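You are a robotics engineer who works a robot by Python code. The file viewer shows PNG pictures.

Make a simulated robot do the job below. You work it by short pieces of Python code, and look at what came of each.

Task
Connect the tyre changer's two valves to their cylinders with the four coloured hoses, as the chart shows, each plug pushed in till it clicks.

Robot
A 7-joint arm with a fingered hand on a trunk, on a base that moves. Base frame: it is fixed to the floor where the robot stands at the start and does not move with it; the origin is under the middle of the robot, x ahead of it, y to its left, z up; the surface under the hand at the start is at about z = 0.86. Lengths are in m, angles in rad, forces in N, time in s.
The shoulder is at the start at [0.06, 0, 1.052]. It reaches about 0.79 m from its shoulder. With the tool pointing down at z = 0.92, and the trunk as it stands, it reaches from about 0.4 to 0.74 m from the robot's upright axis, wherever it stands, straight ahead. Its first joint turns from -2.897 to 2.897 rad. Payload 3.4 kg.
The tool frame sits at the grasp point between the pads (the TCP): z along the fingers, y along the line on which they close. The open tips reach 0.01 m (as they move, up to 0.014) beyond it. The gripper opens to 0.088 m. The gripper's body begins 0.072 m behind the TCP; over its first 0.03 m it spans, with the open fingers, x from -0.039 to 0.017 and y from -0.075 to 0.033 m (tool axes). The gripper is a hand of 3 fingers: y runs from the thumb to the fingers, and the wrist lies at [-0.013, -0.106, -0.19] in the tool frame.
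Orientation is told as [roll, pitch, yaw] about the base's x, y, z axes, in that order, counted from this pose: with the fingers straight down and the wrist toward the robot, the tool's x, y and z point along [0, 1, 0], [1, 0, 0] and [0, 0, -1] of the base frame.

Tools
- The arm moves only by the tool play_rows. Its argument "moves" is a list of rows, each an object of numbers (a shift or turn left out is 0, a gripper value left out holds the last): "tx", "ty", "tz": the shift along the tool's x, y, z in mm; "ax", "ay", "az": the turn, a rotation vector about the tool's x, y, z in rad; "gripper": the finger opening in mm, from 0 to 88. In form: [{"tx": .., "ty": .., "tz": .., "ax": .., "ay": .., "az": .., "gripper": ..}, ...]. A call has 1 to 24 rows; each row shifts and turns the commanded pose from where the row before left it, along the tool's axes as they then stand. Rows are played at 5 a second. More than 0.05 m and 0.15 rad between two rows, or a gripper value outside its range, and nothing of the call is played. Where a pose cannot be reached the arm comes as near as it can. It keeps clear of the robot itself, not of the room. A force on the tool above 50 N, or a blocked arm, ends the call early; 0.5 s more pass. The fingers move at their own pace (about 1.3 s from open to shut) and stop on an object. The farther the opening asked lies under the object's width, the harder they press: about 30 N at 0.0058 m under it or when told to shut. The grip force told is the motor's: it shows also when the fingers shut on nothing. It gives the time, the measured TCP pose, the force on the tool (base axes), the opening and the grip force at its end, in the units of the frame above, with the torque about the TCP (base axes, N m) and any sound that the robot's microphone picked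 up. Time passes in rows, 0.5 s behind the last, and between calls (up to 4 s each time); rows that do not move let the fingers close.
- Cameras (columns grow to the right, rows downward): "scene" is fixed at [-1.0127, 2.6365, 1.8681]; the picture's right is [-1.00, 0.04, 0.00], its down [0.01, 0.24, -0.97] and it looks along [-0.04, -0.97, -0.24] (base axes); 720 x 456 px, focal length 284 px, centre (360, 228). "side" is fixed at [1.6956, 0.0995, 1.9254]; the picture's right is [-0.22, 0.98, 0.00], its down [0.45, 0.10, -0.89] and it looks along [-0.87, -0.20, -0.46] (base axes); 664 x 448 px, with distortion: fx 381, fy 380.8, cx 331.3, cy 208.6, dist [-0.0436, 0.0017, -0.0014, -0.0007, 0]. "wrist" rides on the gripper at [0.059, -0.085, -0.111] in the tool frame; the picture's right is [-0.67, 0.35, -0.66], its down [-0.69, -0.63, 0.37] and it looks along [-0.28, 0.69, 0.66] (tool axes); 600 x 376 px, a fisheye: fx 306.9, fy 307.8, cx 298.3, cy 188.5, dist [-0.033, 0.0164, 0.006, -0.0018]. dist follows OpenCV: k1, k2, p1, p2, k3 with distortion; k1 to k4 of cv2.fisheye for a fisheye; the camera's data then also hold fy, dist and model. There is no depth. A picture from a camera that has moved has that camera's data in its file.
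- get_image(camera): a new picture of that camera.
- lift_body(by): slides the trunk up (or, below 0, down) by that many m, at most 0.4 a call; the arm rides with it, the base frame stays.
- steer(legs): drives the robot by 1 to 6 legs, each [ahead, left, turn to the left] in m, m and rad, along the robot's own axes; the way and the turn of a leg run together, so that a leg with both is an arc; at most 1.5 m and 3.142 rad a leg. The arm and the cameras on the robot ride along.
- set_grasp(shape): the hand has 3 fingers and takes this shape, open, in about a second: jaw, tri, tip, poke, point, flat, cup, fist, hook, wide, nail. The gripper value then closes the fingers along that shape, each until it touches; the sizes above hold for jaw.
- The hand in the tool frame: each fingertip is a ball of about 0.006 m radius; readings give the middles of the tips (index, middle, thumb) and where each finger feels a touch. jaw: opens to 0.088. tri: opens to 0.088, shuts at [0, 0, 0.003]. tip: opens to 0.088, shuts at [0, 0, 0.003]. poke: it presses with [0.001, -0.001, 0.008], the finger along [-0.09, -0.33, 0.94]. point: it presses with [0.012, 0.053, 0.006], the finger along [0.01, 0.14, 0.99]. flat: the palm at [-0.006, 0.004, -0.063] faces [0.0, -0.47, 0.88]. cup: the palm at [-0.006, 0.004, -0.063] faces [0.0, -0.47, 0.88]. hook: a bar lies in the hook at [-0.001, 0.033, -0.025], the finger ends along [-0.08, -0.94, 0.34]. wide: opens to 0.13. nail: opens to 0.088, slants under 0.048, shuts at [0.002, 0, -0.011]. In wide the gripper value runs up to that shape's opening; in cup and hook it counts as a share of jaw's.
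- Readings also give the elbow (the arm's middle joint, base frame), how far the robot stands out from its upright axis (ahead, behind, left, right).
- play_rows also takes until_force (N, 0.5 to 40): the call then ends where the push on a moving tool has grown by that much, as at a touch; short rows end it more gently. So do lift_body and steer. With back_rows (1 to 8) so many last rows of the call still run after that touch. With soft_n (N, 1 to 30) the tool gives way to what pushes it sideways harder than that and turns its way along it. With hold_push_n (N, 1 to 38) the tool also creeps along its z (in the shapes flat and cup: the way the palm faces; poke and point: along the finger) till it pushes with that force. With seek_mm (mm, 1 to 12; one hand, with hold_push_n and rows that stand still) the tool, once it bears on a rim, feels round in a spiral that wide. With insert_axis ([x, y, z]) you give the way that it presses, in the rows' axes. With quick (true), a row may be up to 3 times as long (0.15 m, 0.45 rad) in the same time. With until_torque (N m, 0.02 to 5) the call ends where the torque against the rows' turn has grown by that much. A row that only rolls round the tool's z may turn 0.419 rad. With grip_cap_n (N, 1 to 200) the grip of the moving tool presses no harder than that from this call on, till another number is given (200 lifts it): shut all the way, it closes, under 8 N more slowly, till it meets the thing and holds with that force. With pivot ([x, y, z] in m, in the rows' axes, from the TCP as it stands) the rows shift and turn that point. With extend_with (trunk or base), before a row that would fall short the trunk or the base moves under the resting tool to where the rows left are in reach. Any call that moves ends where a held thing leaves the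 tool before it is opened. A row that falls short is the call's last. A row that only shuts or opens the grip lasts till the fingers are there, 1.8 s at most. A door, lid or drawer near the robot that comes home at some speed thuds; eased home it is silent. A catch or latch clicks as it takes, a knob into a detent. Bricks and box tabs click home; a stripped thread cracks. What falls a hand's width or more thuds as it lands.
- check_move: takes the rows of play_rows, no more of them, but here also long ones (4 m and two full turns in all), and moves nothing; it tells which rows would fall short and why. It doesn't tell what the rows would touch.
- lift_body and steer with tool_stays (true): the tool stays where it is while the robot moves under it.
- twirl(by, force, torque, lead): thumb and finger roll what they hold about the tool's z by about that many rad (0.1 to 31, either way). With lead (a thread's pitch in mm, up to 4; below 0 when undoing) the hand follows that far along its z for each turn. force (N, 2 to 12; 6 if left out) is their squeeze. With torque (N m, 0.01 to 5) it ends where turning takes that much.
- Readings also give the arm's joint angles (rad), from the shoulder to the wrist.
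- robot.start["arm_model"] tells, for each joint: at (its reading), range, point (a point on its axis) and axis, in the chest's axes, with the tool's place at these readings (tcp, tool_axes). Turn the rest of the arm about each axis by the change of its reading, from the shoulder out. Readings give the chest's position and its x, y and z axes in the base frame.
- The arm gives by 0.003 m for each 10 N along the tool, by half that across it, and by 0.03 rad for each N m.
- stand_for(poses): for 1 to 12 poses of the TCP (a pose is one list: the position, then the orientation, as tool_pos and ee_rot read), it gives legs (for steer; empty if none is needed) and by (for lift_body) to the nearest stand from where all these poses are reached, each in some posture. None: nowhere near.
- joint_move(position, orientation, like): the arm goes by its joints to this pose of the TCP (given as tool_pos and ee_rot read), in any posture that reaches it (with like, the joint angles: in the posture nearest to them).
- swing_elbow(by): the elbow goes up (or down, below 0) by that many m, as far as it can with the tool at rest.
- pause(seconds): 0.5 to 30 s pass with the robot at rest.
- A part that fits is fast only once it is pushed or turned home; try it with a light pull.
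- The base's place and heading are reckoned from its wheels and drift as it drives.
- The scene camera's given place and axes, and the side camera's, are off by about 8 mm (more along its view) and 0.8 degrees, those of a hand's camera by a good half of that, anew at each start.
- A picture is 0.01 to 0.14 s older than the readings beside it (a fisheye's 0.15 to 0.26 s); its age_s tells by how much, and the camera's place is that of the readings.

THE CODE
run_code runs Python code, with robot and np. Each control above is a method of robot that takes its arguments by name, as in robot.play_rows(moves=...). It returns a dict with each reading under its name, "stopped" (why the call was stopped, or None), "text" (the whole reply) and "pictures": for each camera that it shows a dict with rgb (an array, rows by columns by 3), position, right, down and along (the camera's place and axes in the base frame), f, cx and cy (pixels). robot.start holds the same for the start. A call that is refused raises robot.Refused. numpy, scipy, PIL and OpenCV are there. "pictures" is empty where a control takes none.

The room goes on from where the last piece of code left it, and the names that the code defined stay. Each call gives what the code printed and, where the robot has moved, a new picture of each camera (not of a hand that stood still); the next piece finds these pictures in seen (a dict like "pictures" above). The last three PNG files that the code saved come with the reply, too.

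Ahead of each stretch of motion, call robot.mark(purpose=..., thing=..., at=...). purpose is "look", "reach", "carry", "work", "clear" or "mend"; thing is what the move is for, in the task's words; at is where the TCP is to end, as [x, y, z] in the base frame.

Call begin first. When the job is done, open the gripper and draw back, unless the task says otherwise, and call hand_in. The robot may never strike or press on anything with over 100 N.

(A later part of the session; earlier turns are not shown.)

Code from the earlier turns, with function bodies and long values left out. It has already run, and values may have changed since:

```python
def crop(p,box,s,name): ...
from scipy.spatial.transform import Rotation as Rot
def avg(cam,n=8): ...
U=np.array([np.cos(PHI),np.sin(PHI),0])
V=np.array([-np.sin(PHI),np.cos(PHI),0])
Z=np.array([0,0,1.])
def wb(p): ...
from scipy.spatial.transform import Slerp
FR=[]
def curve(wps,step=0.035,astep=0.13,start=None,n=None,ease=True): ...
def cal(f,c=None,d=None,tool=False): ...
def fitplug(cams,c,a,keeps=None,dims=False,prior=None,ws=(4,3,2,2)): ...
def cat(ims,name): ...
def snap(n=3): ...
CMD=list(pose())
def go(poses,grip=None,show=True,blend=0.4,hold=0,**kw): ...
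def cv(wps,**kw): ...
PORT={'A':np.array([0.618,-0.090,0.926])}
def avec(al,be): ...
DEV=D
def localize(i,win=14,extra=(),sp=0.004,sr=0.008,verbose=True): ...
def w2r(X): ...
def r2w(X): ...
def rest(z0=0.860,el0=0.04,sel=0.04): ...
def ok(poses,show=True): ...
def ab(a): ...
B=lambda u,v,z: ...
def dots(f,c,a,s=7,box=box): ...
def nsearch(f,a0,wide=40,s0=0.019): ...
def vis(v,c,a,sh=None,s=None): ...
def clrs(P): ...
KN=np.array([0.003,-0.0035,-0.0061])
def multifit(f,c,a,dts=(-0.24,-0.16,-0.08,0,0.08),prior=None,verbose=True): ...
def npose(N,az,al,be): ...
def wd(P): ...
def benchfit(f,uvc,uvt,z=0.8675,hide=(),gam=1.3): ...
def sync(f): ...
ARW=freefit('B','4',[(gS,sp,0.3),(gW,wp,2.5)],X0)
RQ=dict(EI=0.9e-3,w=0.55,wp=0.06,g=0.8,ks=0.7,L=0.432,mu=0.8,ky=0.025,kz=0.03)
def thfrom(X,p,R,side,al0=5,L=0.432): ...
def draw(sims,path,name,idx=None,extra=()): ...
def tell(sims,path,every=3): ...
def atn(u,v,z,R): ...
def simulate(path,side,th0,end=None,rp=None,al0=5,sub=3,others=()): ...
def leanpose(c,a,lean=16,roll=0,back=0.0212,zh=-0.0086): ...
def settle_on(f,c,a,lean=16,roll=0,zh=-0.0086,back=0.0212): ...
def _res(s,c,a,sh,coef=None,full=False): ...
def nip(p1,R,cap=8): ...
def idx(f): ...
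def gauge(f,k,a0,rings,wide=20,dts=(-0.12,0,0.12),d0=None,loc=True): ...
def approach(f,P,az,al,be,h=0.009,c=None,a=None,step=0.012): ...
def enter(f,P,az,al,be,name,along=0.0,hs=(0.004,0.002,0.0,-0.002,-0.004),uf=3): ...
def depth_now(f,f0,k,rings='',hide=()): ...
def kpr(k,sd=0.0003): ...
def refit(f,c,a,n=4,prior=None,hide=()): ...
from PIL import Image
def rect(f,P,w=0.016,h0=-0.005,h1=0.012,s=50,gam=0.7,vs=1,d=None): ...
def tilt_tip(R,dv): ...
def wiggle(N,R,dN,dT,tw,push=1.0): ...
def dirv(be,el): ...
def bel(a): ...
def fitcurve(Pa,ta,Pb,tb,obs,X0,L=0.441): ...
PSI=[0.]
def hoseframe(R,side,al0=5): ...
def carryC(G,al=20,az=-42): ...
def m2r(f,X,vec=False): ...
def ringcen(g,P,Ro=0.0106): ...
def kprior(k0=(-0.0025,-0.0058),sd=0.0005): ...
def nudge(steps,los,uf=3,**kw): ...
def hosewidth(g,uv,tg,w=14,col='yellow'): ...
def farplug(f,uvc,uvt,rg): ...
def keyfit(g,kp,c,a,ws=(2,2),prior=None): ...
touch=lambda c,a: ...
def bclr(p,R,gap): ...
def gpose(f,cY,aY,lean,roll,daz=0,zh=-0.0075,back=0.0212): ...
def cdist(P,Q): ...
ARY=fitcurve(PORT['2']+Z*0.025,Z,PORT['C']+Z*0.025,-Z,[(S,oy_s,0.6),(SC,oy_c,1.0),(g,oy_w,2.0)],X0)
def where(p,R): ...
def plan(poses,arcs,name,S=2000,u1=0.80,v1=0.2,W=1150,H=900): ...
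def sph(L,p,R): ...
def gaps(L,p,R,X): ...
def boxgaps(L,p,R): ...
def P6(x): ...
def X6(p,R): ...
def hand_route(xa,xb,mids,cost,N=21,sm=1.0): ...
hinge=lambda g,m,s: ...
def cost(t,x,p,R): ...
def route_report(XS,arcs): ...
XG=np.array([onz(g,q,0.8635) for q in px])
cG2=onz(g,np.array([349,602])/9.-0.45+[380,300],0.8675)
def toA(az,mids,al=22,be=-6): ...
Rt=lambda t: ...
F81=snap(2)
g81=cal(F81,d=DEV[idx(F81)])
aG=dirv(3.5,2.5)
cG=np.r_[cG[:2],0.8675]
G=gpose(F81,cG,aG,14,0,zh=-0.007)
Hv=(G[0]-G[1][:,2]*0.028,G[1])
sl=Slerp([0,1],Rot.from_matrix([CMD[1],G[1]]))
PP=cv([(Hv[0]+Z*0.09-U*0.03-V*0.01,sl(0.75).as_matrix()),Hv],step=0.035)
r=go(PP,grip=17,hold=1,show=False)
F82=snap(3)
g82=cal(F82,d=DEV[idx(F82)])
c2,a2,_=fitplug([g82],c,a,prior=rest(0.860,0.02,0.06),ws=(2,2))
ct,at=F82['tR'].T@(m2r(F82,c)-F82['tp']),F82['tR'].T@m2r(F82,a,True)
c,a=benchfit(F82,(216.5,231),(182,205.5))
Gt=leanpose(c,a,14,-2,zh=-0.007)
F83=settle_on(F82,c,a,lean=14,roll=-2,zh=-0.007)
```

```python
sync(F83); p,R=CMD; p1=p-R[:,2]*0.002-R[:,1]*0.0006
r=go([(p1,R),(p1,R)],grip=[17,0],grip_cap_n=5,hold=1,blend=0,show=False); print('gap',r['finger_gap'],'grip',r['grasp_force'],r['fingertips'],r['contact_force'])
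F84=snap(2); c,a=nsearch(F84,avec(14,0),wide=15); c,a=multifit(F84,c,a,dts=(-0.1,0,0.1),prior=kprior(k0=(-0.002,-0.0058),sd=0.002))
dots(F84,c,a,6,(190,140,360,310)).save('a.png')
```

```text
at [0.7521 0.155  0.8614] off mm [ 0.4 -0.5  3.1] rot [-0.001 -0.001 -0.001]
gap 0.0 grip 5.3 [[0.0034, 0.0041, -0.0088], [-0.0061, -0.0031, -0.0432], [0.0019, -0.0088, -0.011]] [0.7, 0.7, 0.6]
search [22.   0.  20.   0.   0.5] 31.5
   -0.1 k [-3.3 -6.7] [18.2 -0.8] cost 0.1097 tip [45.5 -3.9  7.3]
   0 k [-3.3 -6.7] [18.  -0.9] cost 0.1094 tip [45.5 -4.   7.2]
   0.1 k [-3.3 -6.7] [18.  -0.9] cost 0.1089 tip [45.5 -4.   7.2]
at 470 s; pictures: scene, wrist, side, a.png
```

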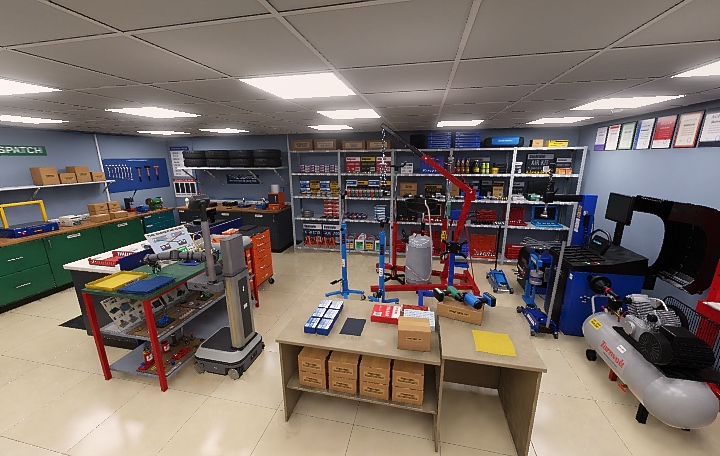

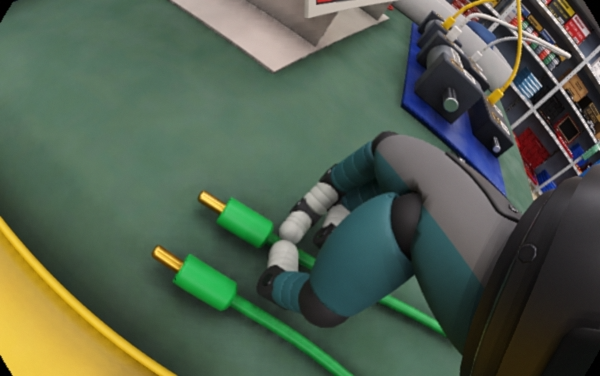

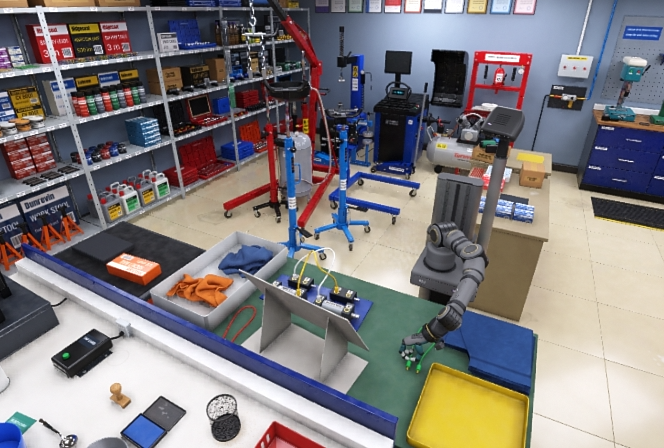

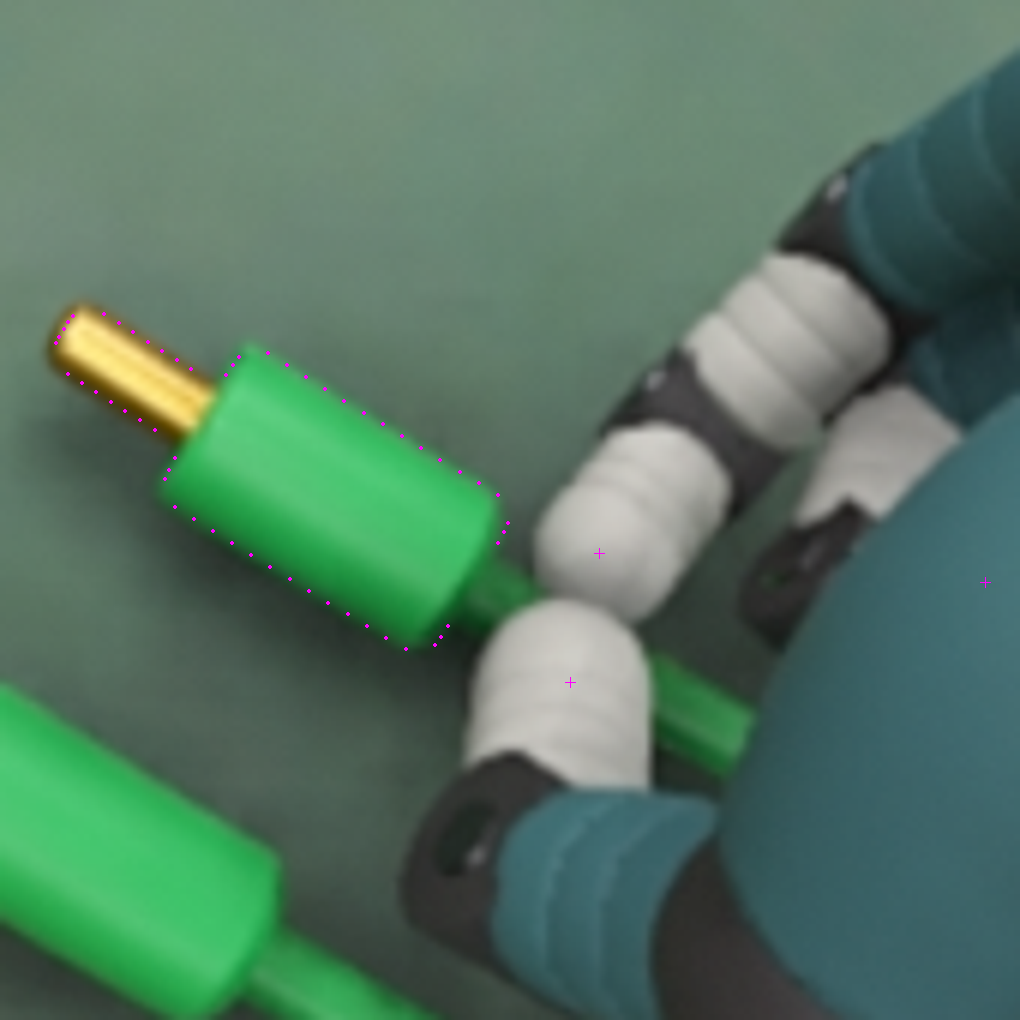

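```python
sync(F84); G=tuple(CMD); PSI[0]=0
X0=np.r_[[r2w(G[0]+G[1]@KN)],XG[1:]+V*0.004,[cG2-U*0.01+V*0.004]]; thG=thfrom(X0,G[0],G[1],-1,al0=16)
def toA(az,al,be,mids=(((0.66,0.29,0.96),0.3),((0.635,0.19,1.01),0.75))):
    T=npose(w2r(PORT['A'])+Z*0.08,az,al,be); E=npose(w2r(PORT['A'])+Z*0.04,az,al,be)
    return [G]+curve([(G[0]+Z*0.025,G[1])]+[(lambda R:(B(*n)-R@KN,R))(Slerp([0,1],Rot.from_matrix([G[1],T[1]]))(t).as_matrix()) for n,t in mids]+[T,E],start=G,step=0.03)
for az,al,be in ((-90,25,20),(-75,28,20),(-105,22,20)):
    P=toA(az,al,be); S_=simulate(P,-1,thG,al0=16); print(az,len(P),ok(P[1:]),wd(P[-1:]),clrs(P[4:])); tell(S_,P); draw(S_,P,'s%d.png'%-az,extra=[ARY,ARW])
for i in range(len(FR)-1,0,-1):
    f_=FR[i]
    if 'plug' in f_ and 'P' in f_ and abs(wb(f_['P'])[1]+0.024)<0.02 and abs(wb(f_['P'])[0]-0.518)<0.02: print(i,ab(f_['plug'][1]),np.round(X6(f_['tp'],f_['tR']),3))
```

```text
-90 23 True [434] (32, 'fing', 'cAB')
0:(14,-4|10t) 3:(6,0|46t) 6:(2,12|42t) 9:(-2,16|41t) 12:(-7,21|40t) 15:(-14,22|42t) 18:(-18,15|49t) 21:(-14,11|50t) 22:(-10,10|49t)
free plug [0.616 0.225 0.867] bearing 76 el -3
would fall short: row 22 (row 22: joint 1 at its end (1 is at the shoulder); short by 0.013 m and 0.017 rad; another posture of the arm reaches the last pose; with extend_with the robot looks for a place from which the rows are in reach)
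-75 24 False [412] (35, 'fing', 'cAB')
0:(14,-4|10t) 3:(7,0|46t) 6:(3,12|41t) 9:(-0,17|39t) 12:(-4,22|38t) 15:(-11,24|40t) 18:(-17,20|45t) 21:(-17,19|46t) 23:(-8,15|44t)
free plug [0.622 0.23  0.867] bearing 75 el -3
-105 22 True [472] (29, 'fing', 'cAB')
0:(14,-4|10t) 3:(6,0|47t) 6:(0,12|42t) 9:(-4,16|42t) 12:(-10,20|42t) 15:(-16,19|45t) 18:(-18,16|48t) 21:(-11,12|48t)
free plug [0.606 0.223 0.867] bearing 75 el -3
122 [16.2 -2.1] [ 5.1600e-01 -2.1000e-02  9.4800e-01 -8.3592e+01  1.6500e+01 -3.0000e-01]
121 [18.1  0. ] [ 5.1800e-01 -2.4000e-02  9.4700e-01 -8.5401e+01  1.6800e+01 -3.0000e-01]
119 [ 8.2 -6.7] [ 5.1600e-01 -2.5000e-02  9.4700e-01 -7.5068e+01  1.4300e+01 -1.8000e+00]
117 [ 8.9 -5.4] [ 5.1900e-01 -2.7000e-02  9.4700e-01 -9.7035e+01  1.4300e+01 -1.5000e+00]
116 [13. -3.] [ 5.1800e-01 -2.5000e-02  9.5100e-01 -9.7137e+01  1.4300e+01 -1.5000e+00]
115 [12.1 -5. ] [ 5.1800e-01 -2.5000e-02  9.4800e-01 -9.7067e+01  1.4300e+01 -1.5000e+00]
114 [12.4 -2.8] [ 5.160e-01 -2.600e-02  9.470e-01 -9.725e+01  1.440e+01 -1.400e+00]
113 [13. -3.] [ 5.1900e-01 -2.9000e-02  9.5500e-01 -9.7144e+01  1.7200e+01  1.1000e+00]
112 [12.8 -4. ] [ 5.1700e-01 -1.5000e-02  9.7900e-01 -9.7596e+01  1.4000e+01  1.7200e+01]
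at 470 s; pictures: scene, wrist, side, s90.png, s75.png, s105.png
```

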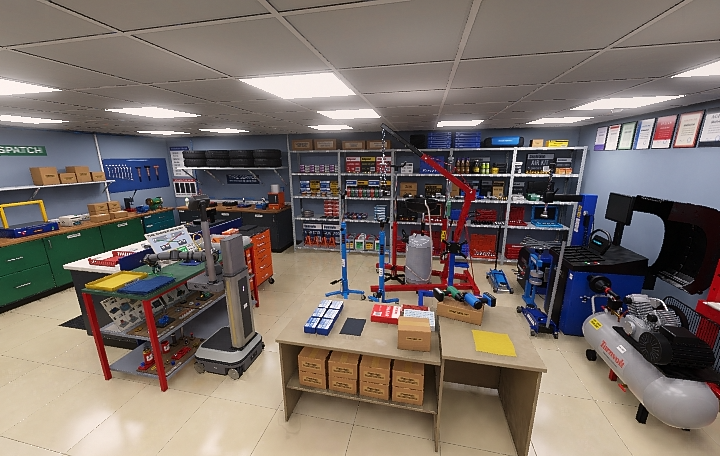

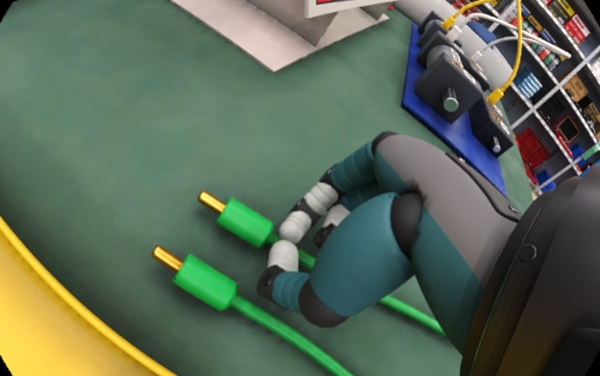

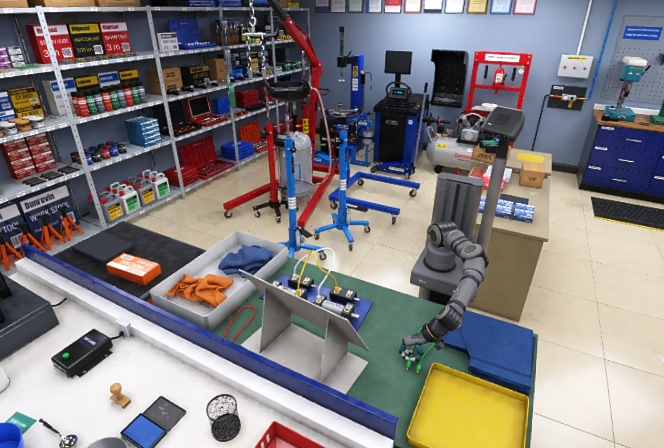

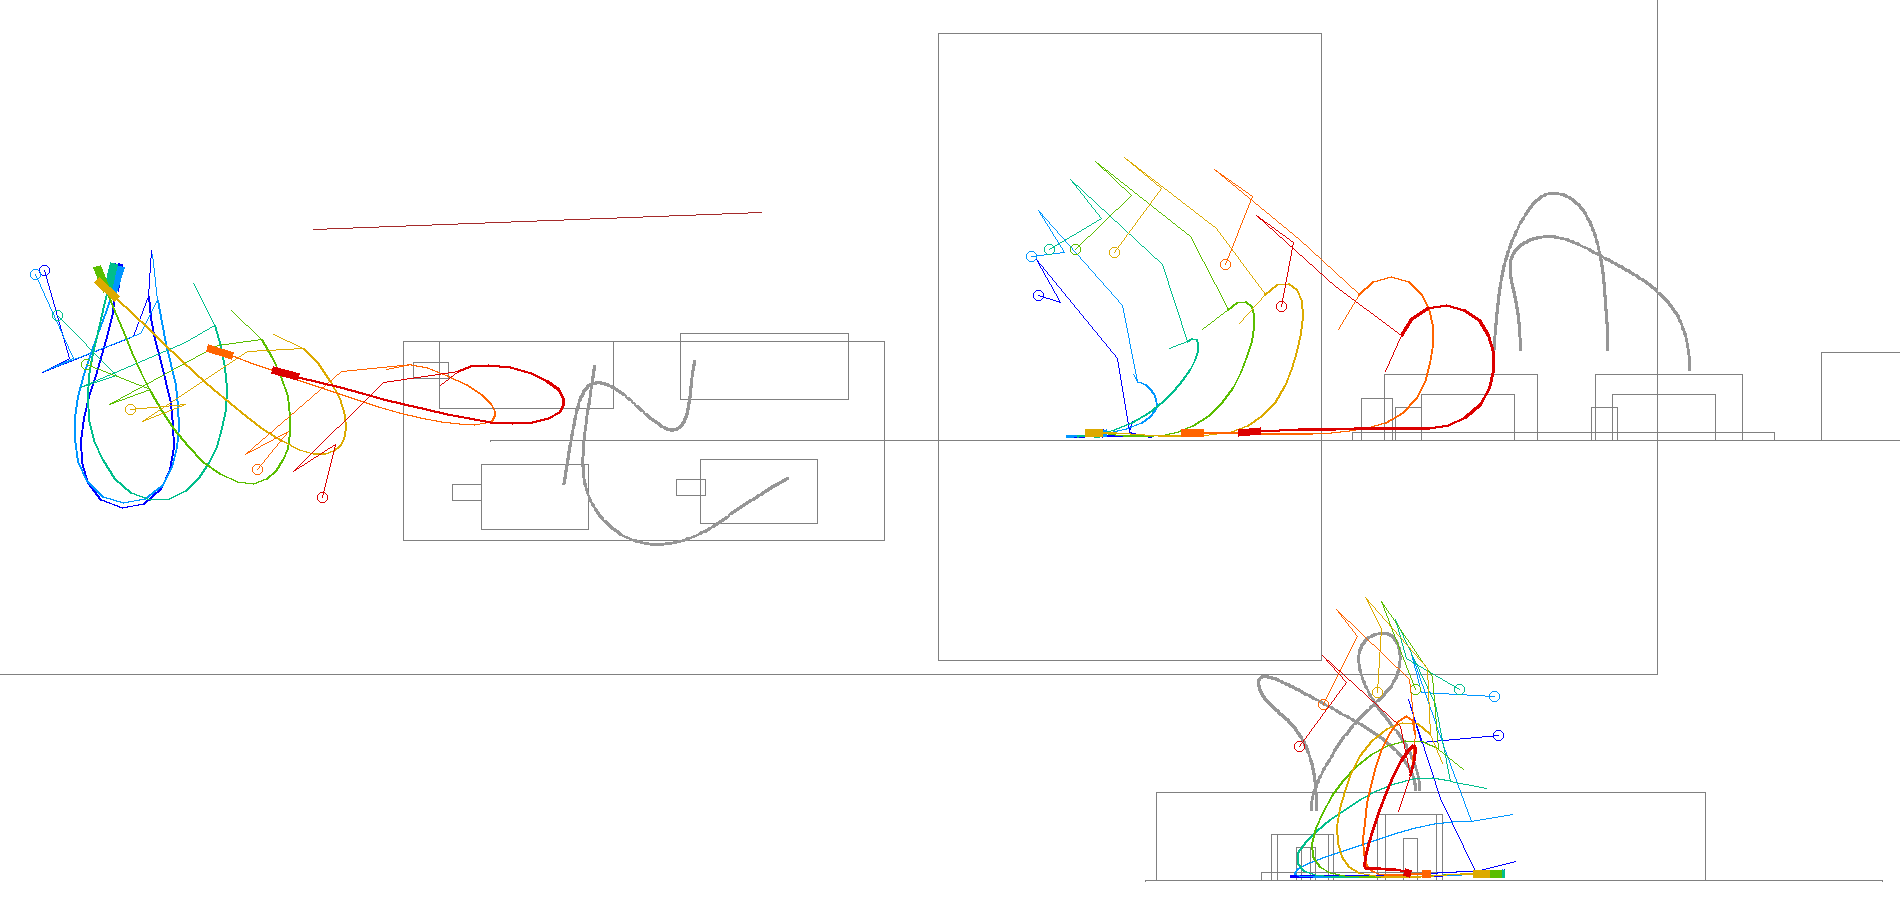

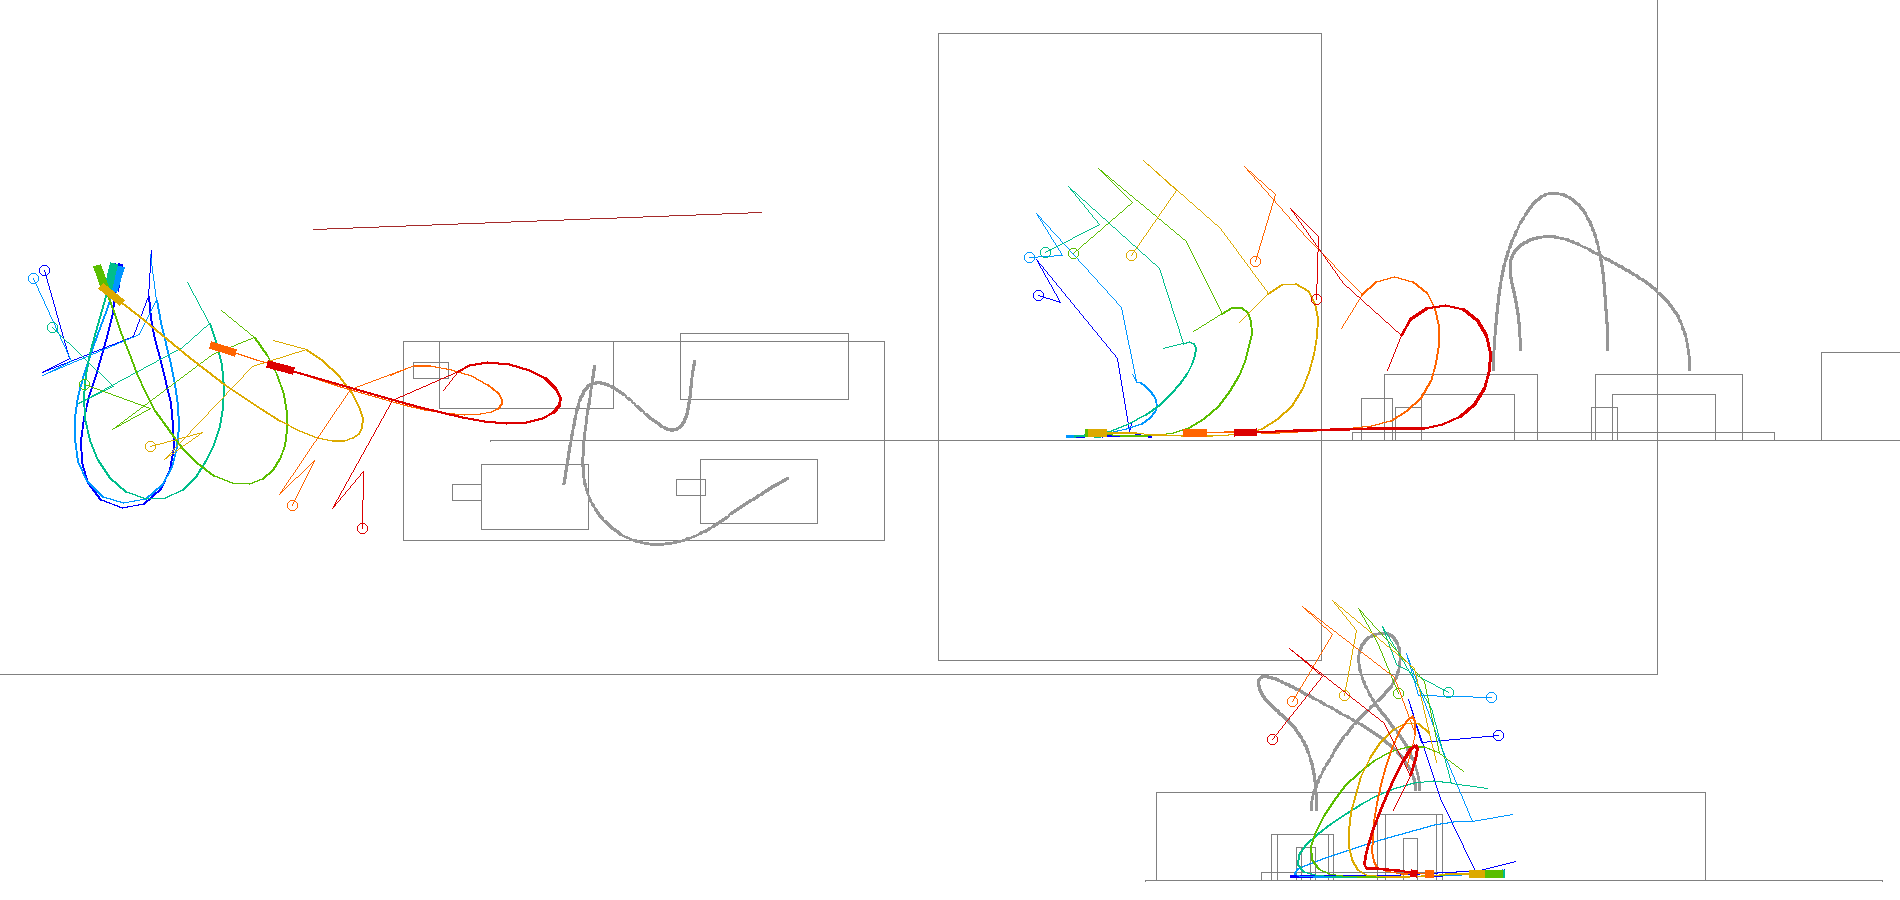

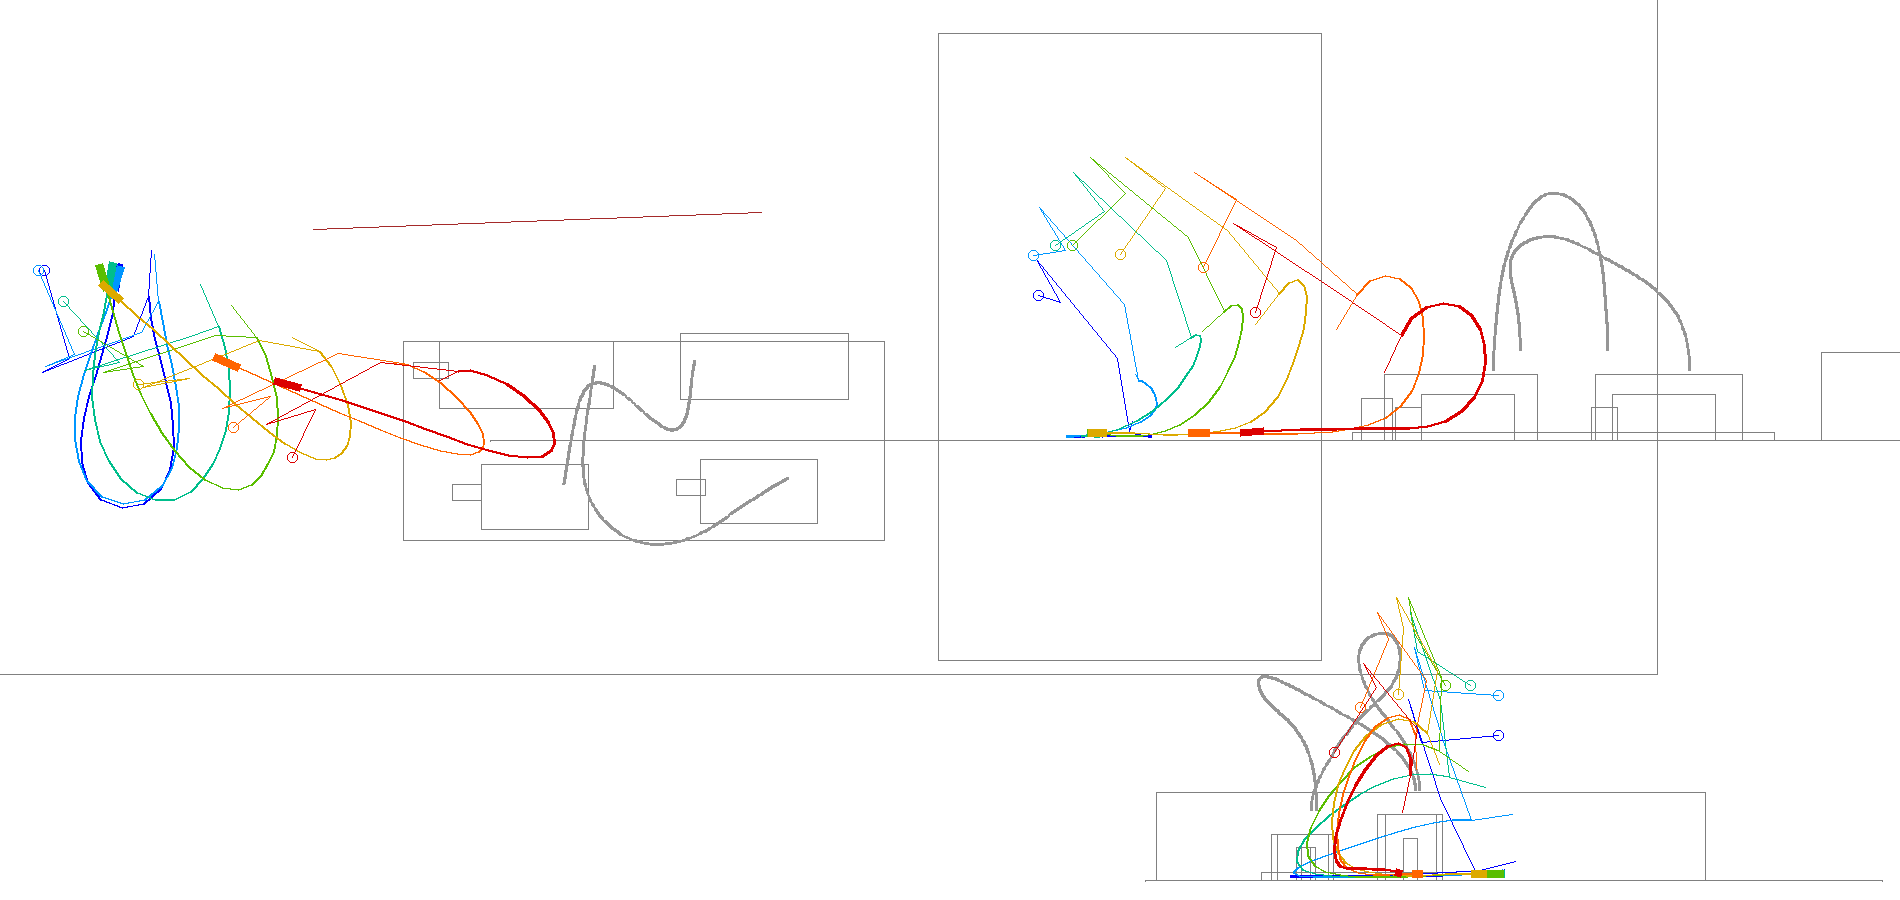

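```python
RS=dict(RQ,ky=0.12,kz=0.2)
for az,al,be in ((-95,17,0),(-110,17,0)):
    P=toA(az,al,be); S_=simulate(P,-1,thG,al0=16,rp=RS); print(az,len(P),ok(P[1:]+[npose(w2r(PORT['A'])+Z*0.025,az+d,al,be) for d in (0,5,10)]),wd(P[-1:]),clrs(P[4:])); tell(S_,P); draw(S_,P,'s%d.png'%-az,extra=[ARY,ARW])
Image.fromarray(FR[114]['rgb']).resize((900,564)).save('c.png')
```

```text
-95 21 True [430] (36, 'thumb', 'cAB')
0:(15,-2|10t) 3:(12,0|45t) 6:(10,3|41t) 9:(9,4|40t) 12:(10,6|36t) 15:(16,7|26t) 18:(22,6|1b) 20:(21,5|1c)
free plug [0.64  0.321 0.868] bearing 51 el -7
-110 20 True [477] (37, 'thumb', 'cAB')
0:(15,-2|10t) 3:(12,0|45t) 6:(10,3|42t) 9:(8,4|41t) 12:(10,6|35t) 15:(18,7|24t) 18:(22,5|0c) 19:(21,5|2c)
free plug [0.658 0.347 0.869] bearing 53 el -10
at 470 s; pictures: scene, wrist, side, s95.png, s110.png, c.png
```

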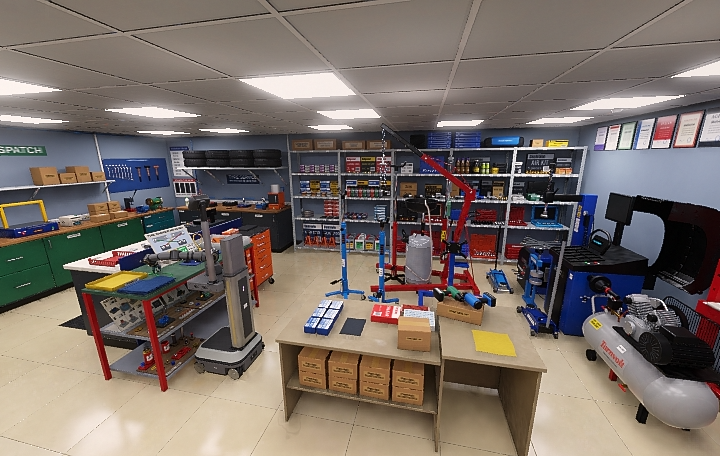

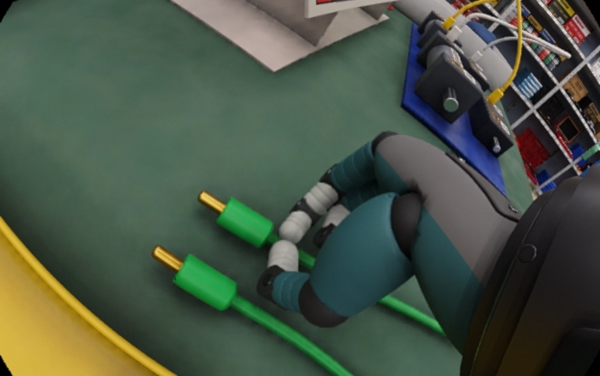

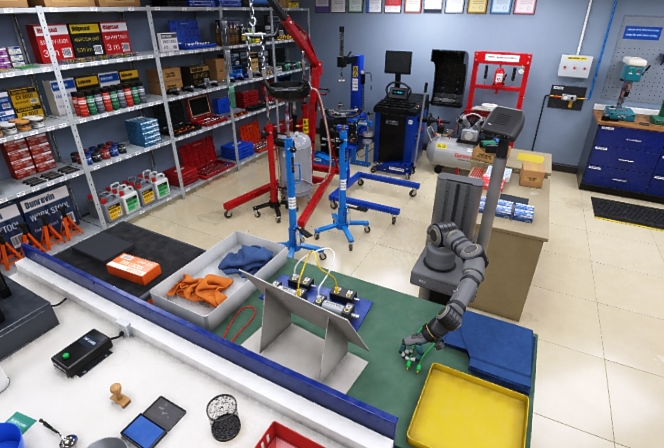

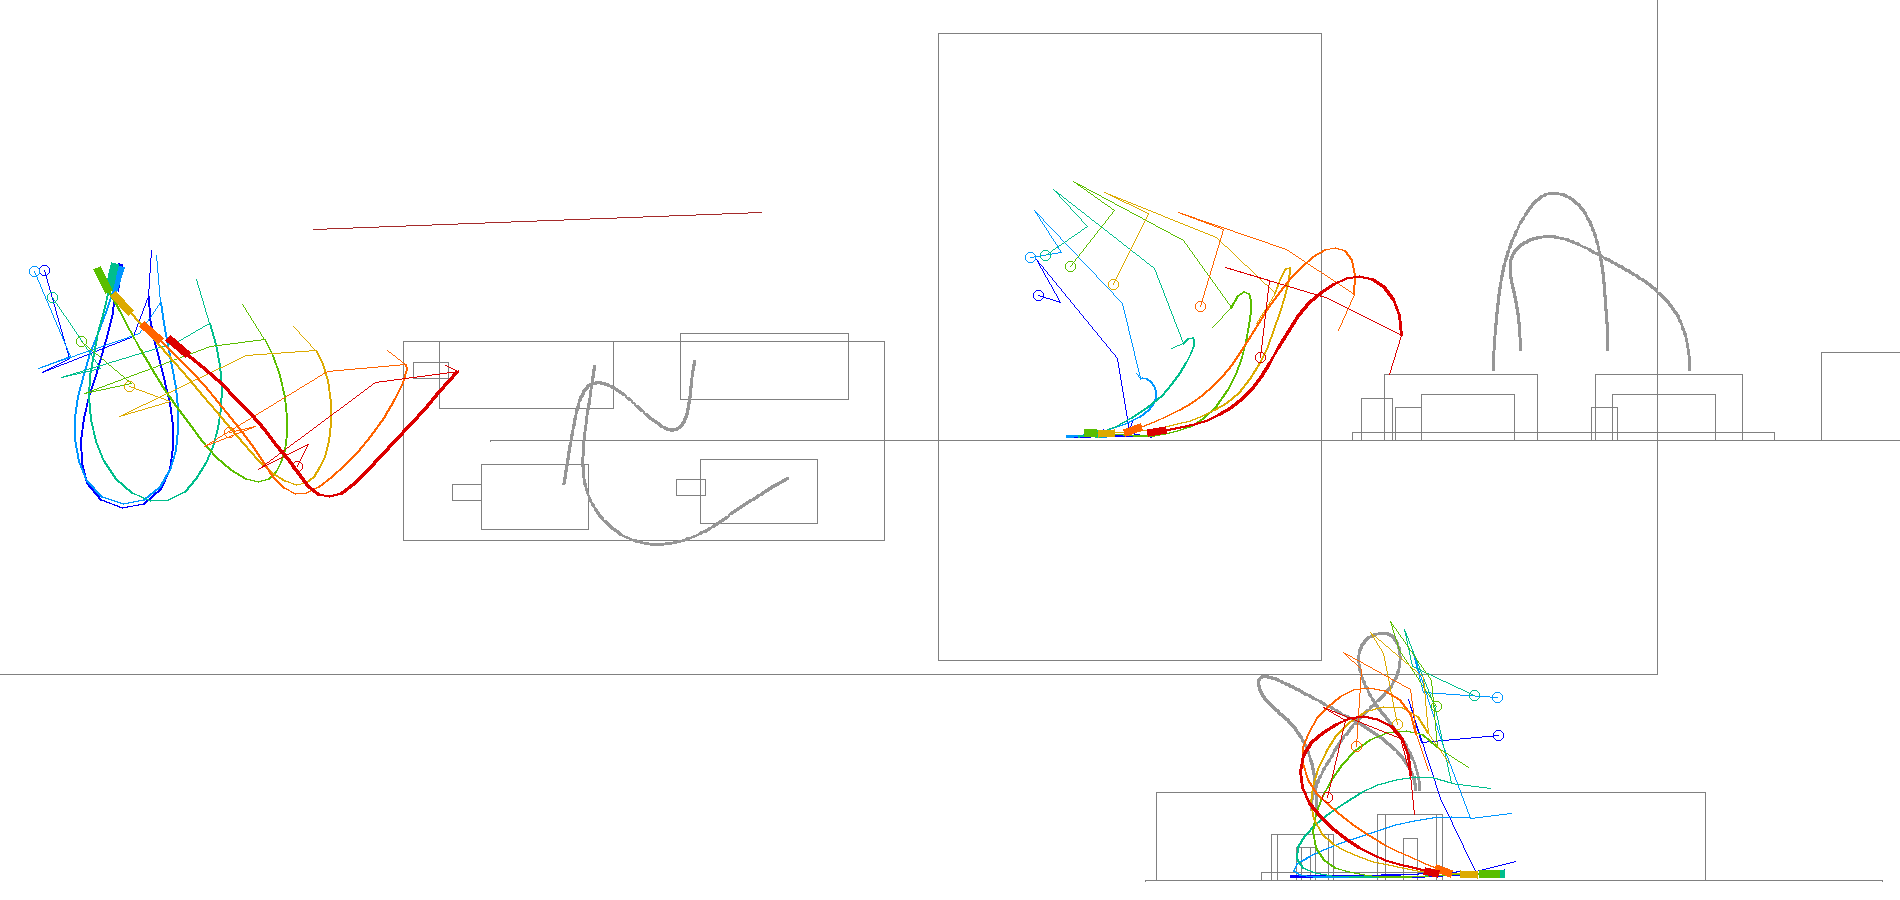

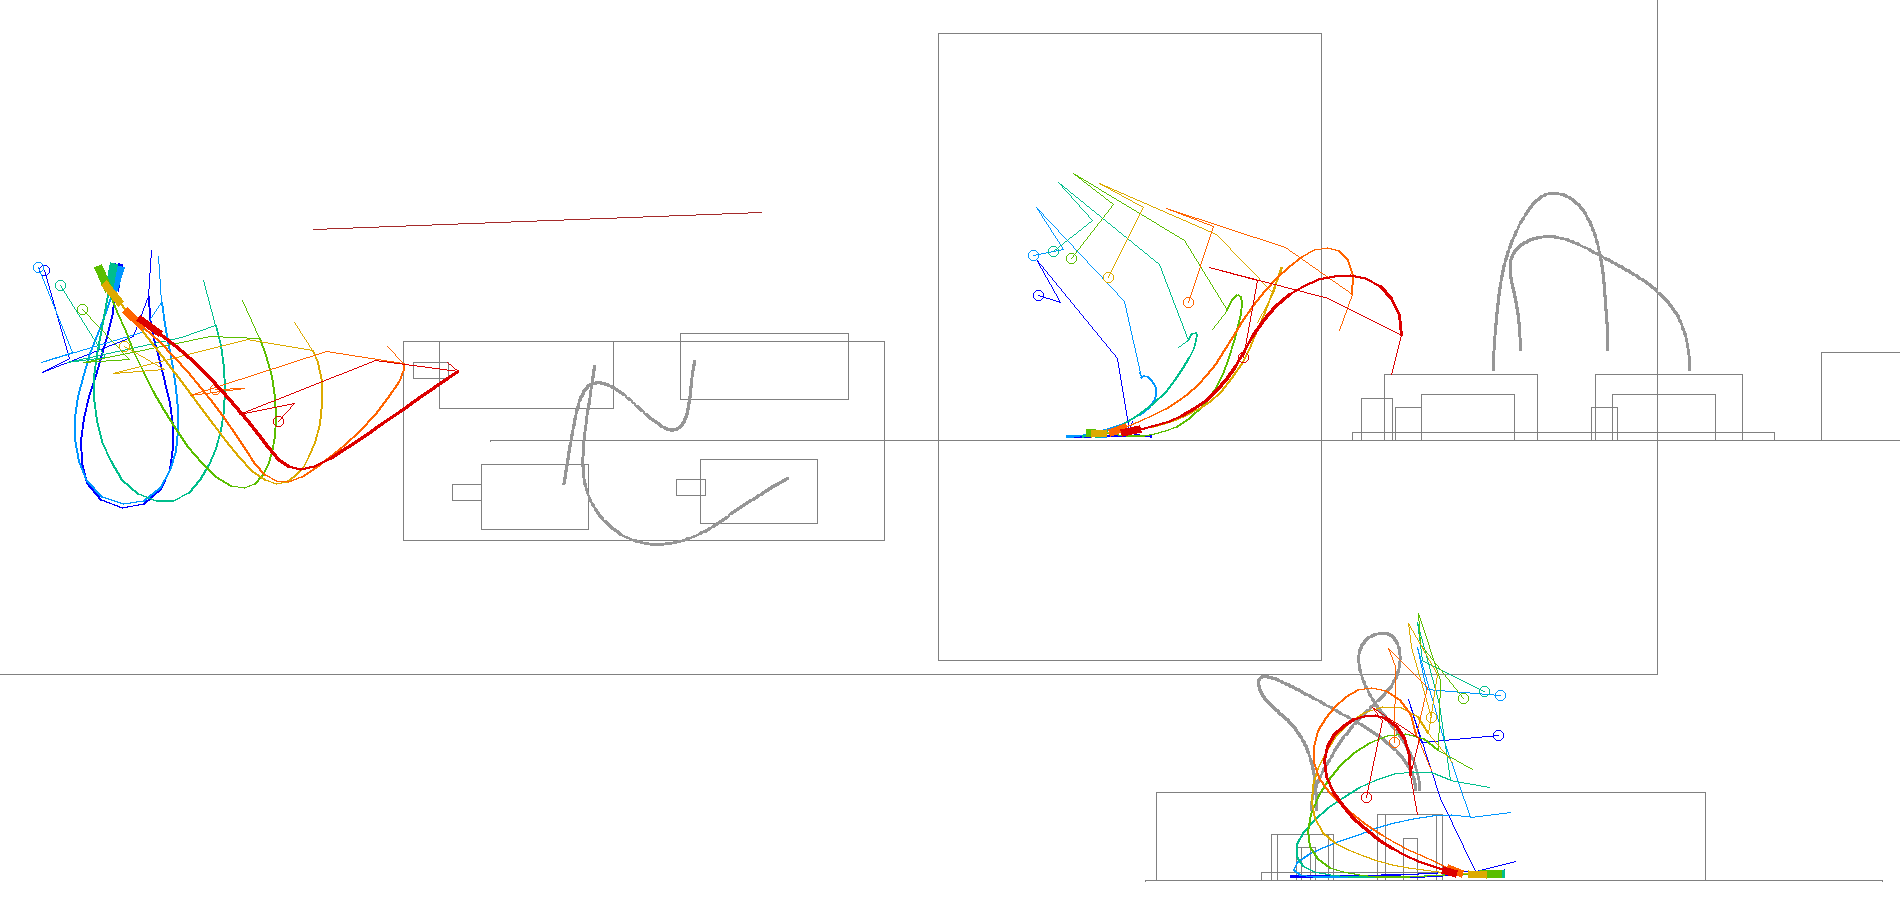

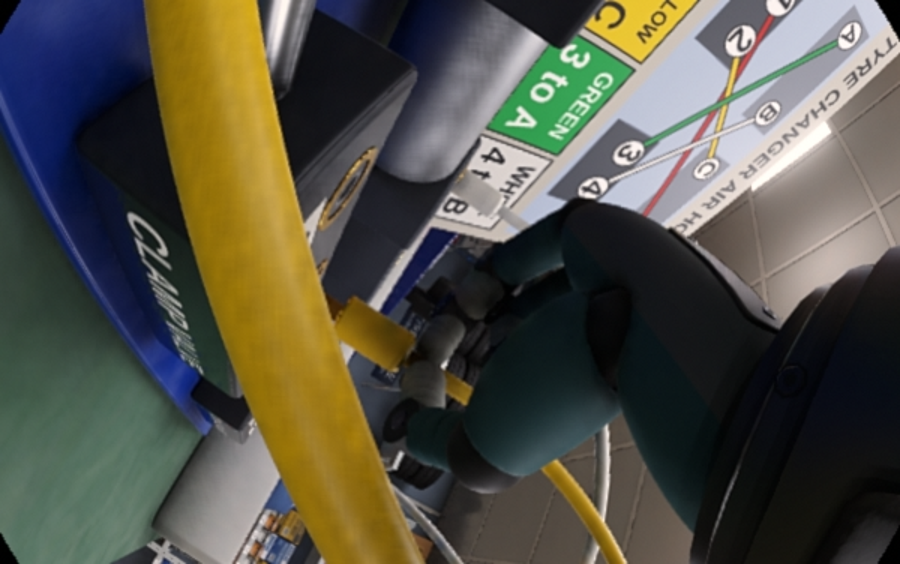

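```python
T=npose(w2r(PORT['A'])+Z*0.08,-97,17,4); slr=Slerp([0,1],Rot.from_matrix([G[1],T[1]]))
PP=cv([(G[0]+Z*0.025,G[1]),atn(0.66,0.29,0.955,slr(0.3).as_matrix()),atn(0.635,0.185,1.005,slr(0.75).as_matrix()),T],step=0.026,astep=0.12); print(len(PP),ok(PP))
robot.mark(purpose='carry',thing='green plug to port A',at=[float(x) for x in T[0]])
r=go(PP,hold=1)
F85=snap(3); localize(idx(F85)); 
c,a=nsearch(F85,avec(17,2),wide=25); c,a=multifit(F85,c,a,dts=(-0.16,0,0.16),prior=kprior(k0=(-0.0025,-0.006),sd=0.0005))
dots(F85,c,a,6,(150,130,350,310)).save('a.png')
sd_=avg('side',3); crop(sd_,(290,240,450,380),6,'b.png')
```

```text
20 True
time_s: 475.3
contact_force: [-0.1, -0.4, 0.1]
moment: [0.02, 0.04, -0.01]
finger_gap: 0.0
grasp_force: 4.7
fingertips: [[0.0036, 0.0019, -0.0116], [-0.0071, -0.0026, -0.0464], [0.002, -0.0071, -0.0117]]
joint angles: [2.382, -1.147, 1.833, 1.656, -0.354, 0.209, 0.127]
elbow: [0.4096, 0.3539, 1.1531]
heard: thud
at [ 0.6224 -0.0985  1.0068] off mm [ 3.5  1.2 -1.1] rot [ 0.002 -0.004  0.005]
localized 494 inl 492 med px 0.16 dev [-3.8 -0.4  0.3 -1.7  1.7  0.2] sd [0.1 0.1 0.1 0.5 0.6 0.5] extra []
search [16.  25.  19.   0.  -0.5] 21.4
   -0.16 k [-1.4 -6.8] [25.  28.6] cost 1.6764 tip [38.7 20.   9.9]
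   0 k [-1.2 -6.7] [21.4 26.6] cost 1.6950 tip [39.9 18.6  7.8]
   0.16 k [-1.4 -7.1] [16.1 22.9] cost 1.7419 tip [41.3 15.4  4. ]
at 475 s; pictures: scene, wrist, side, a.png, b.png
```

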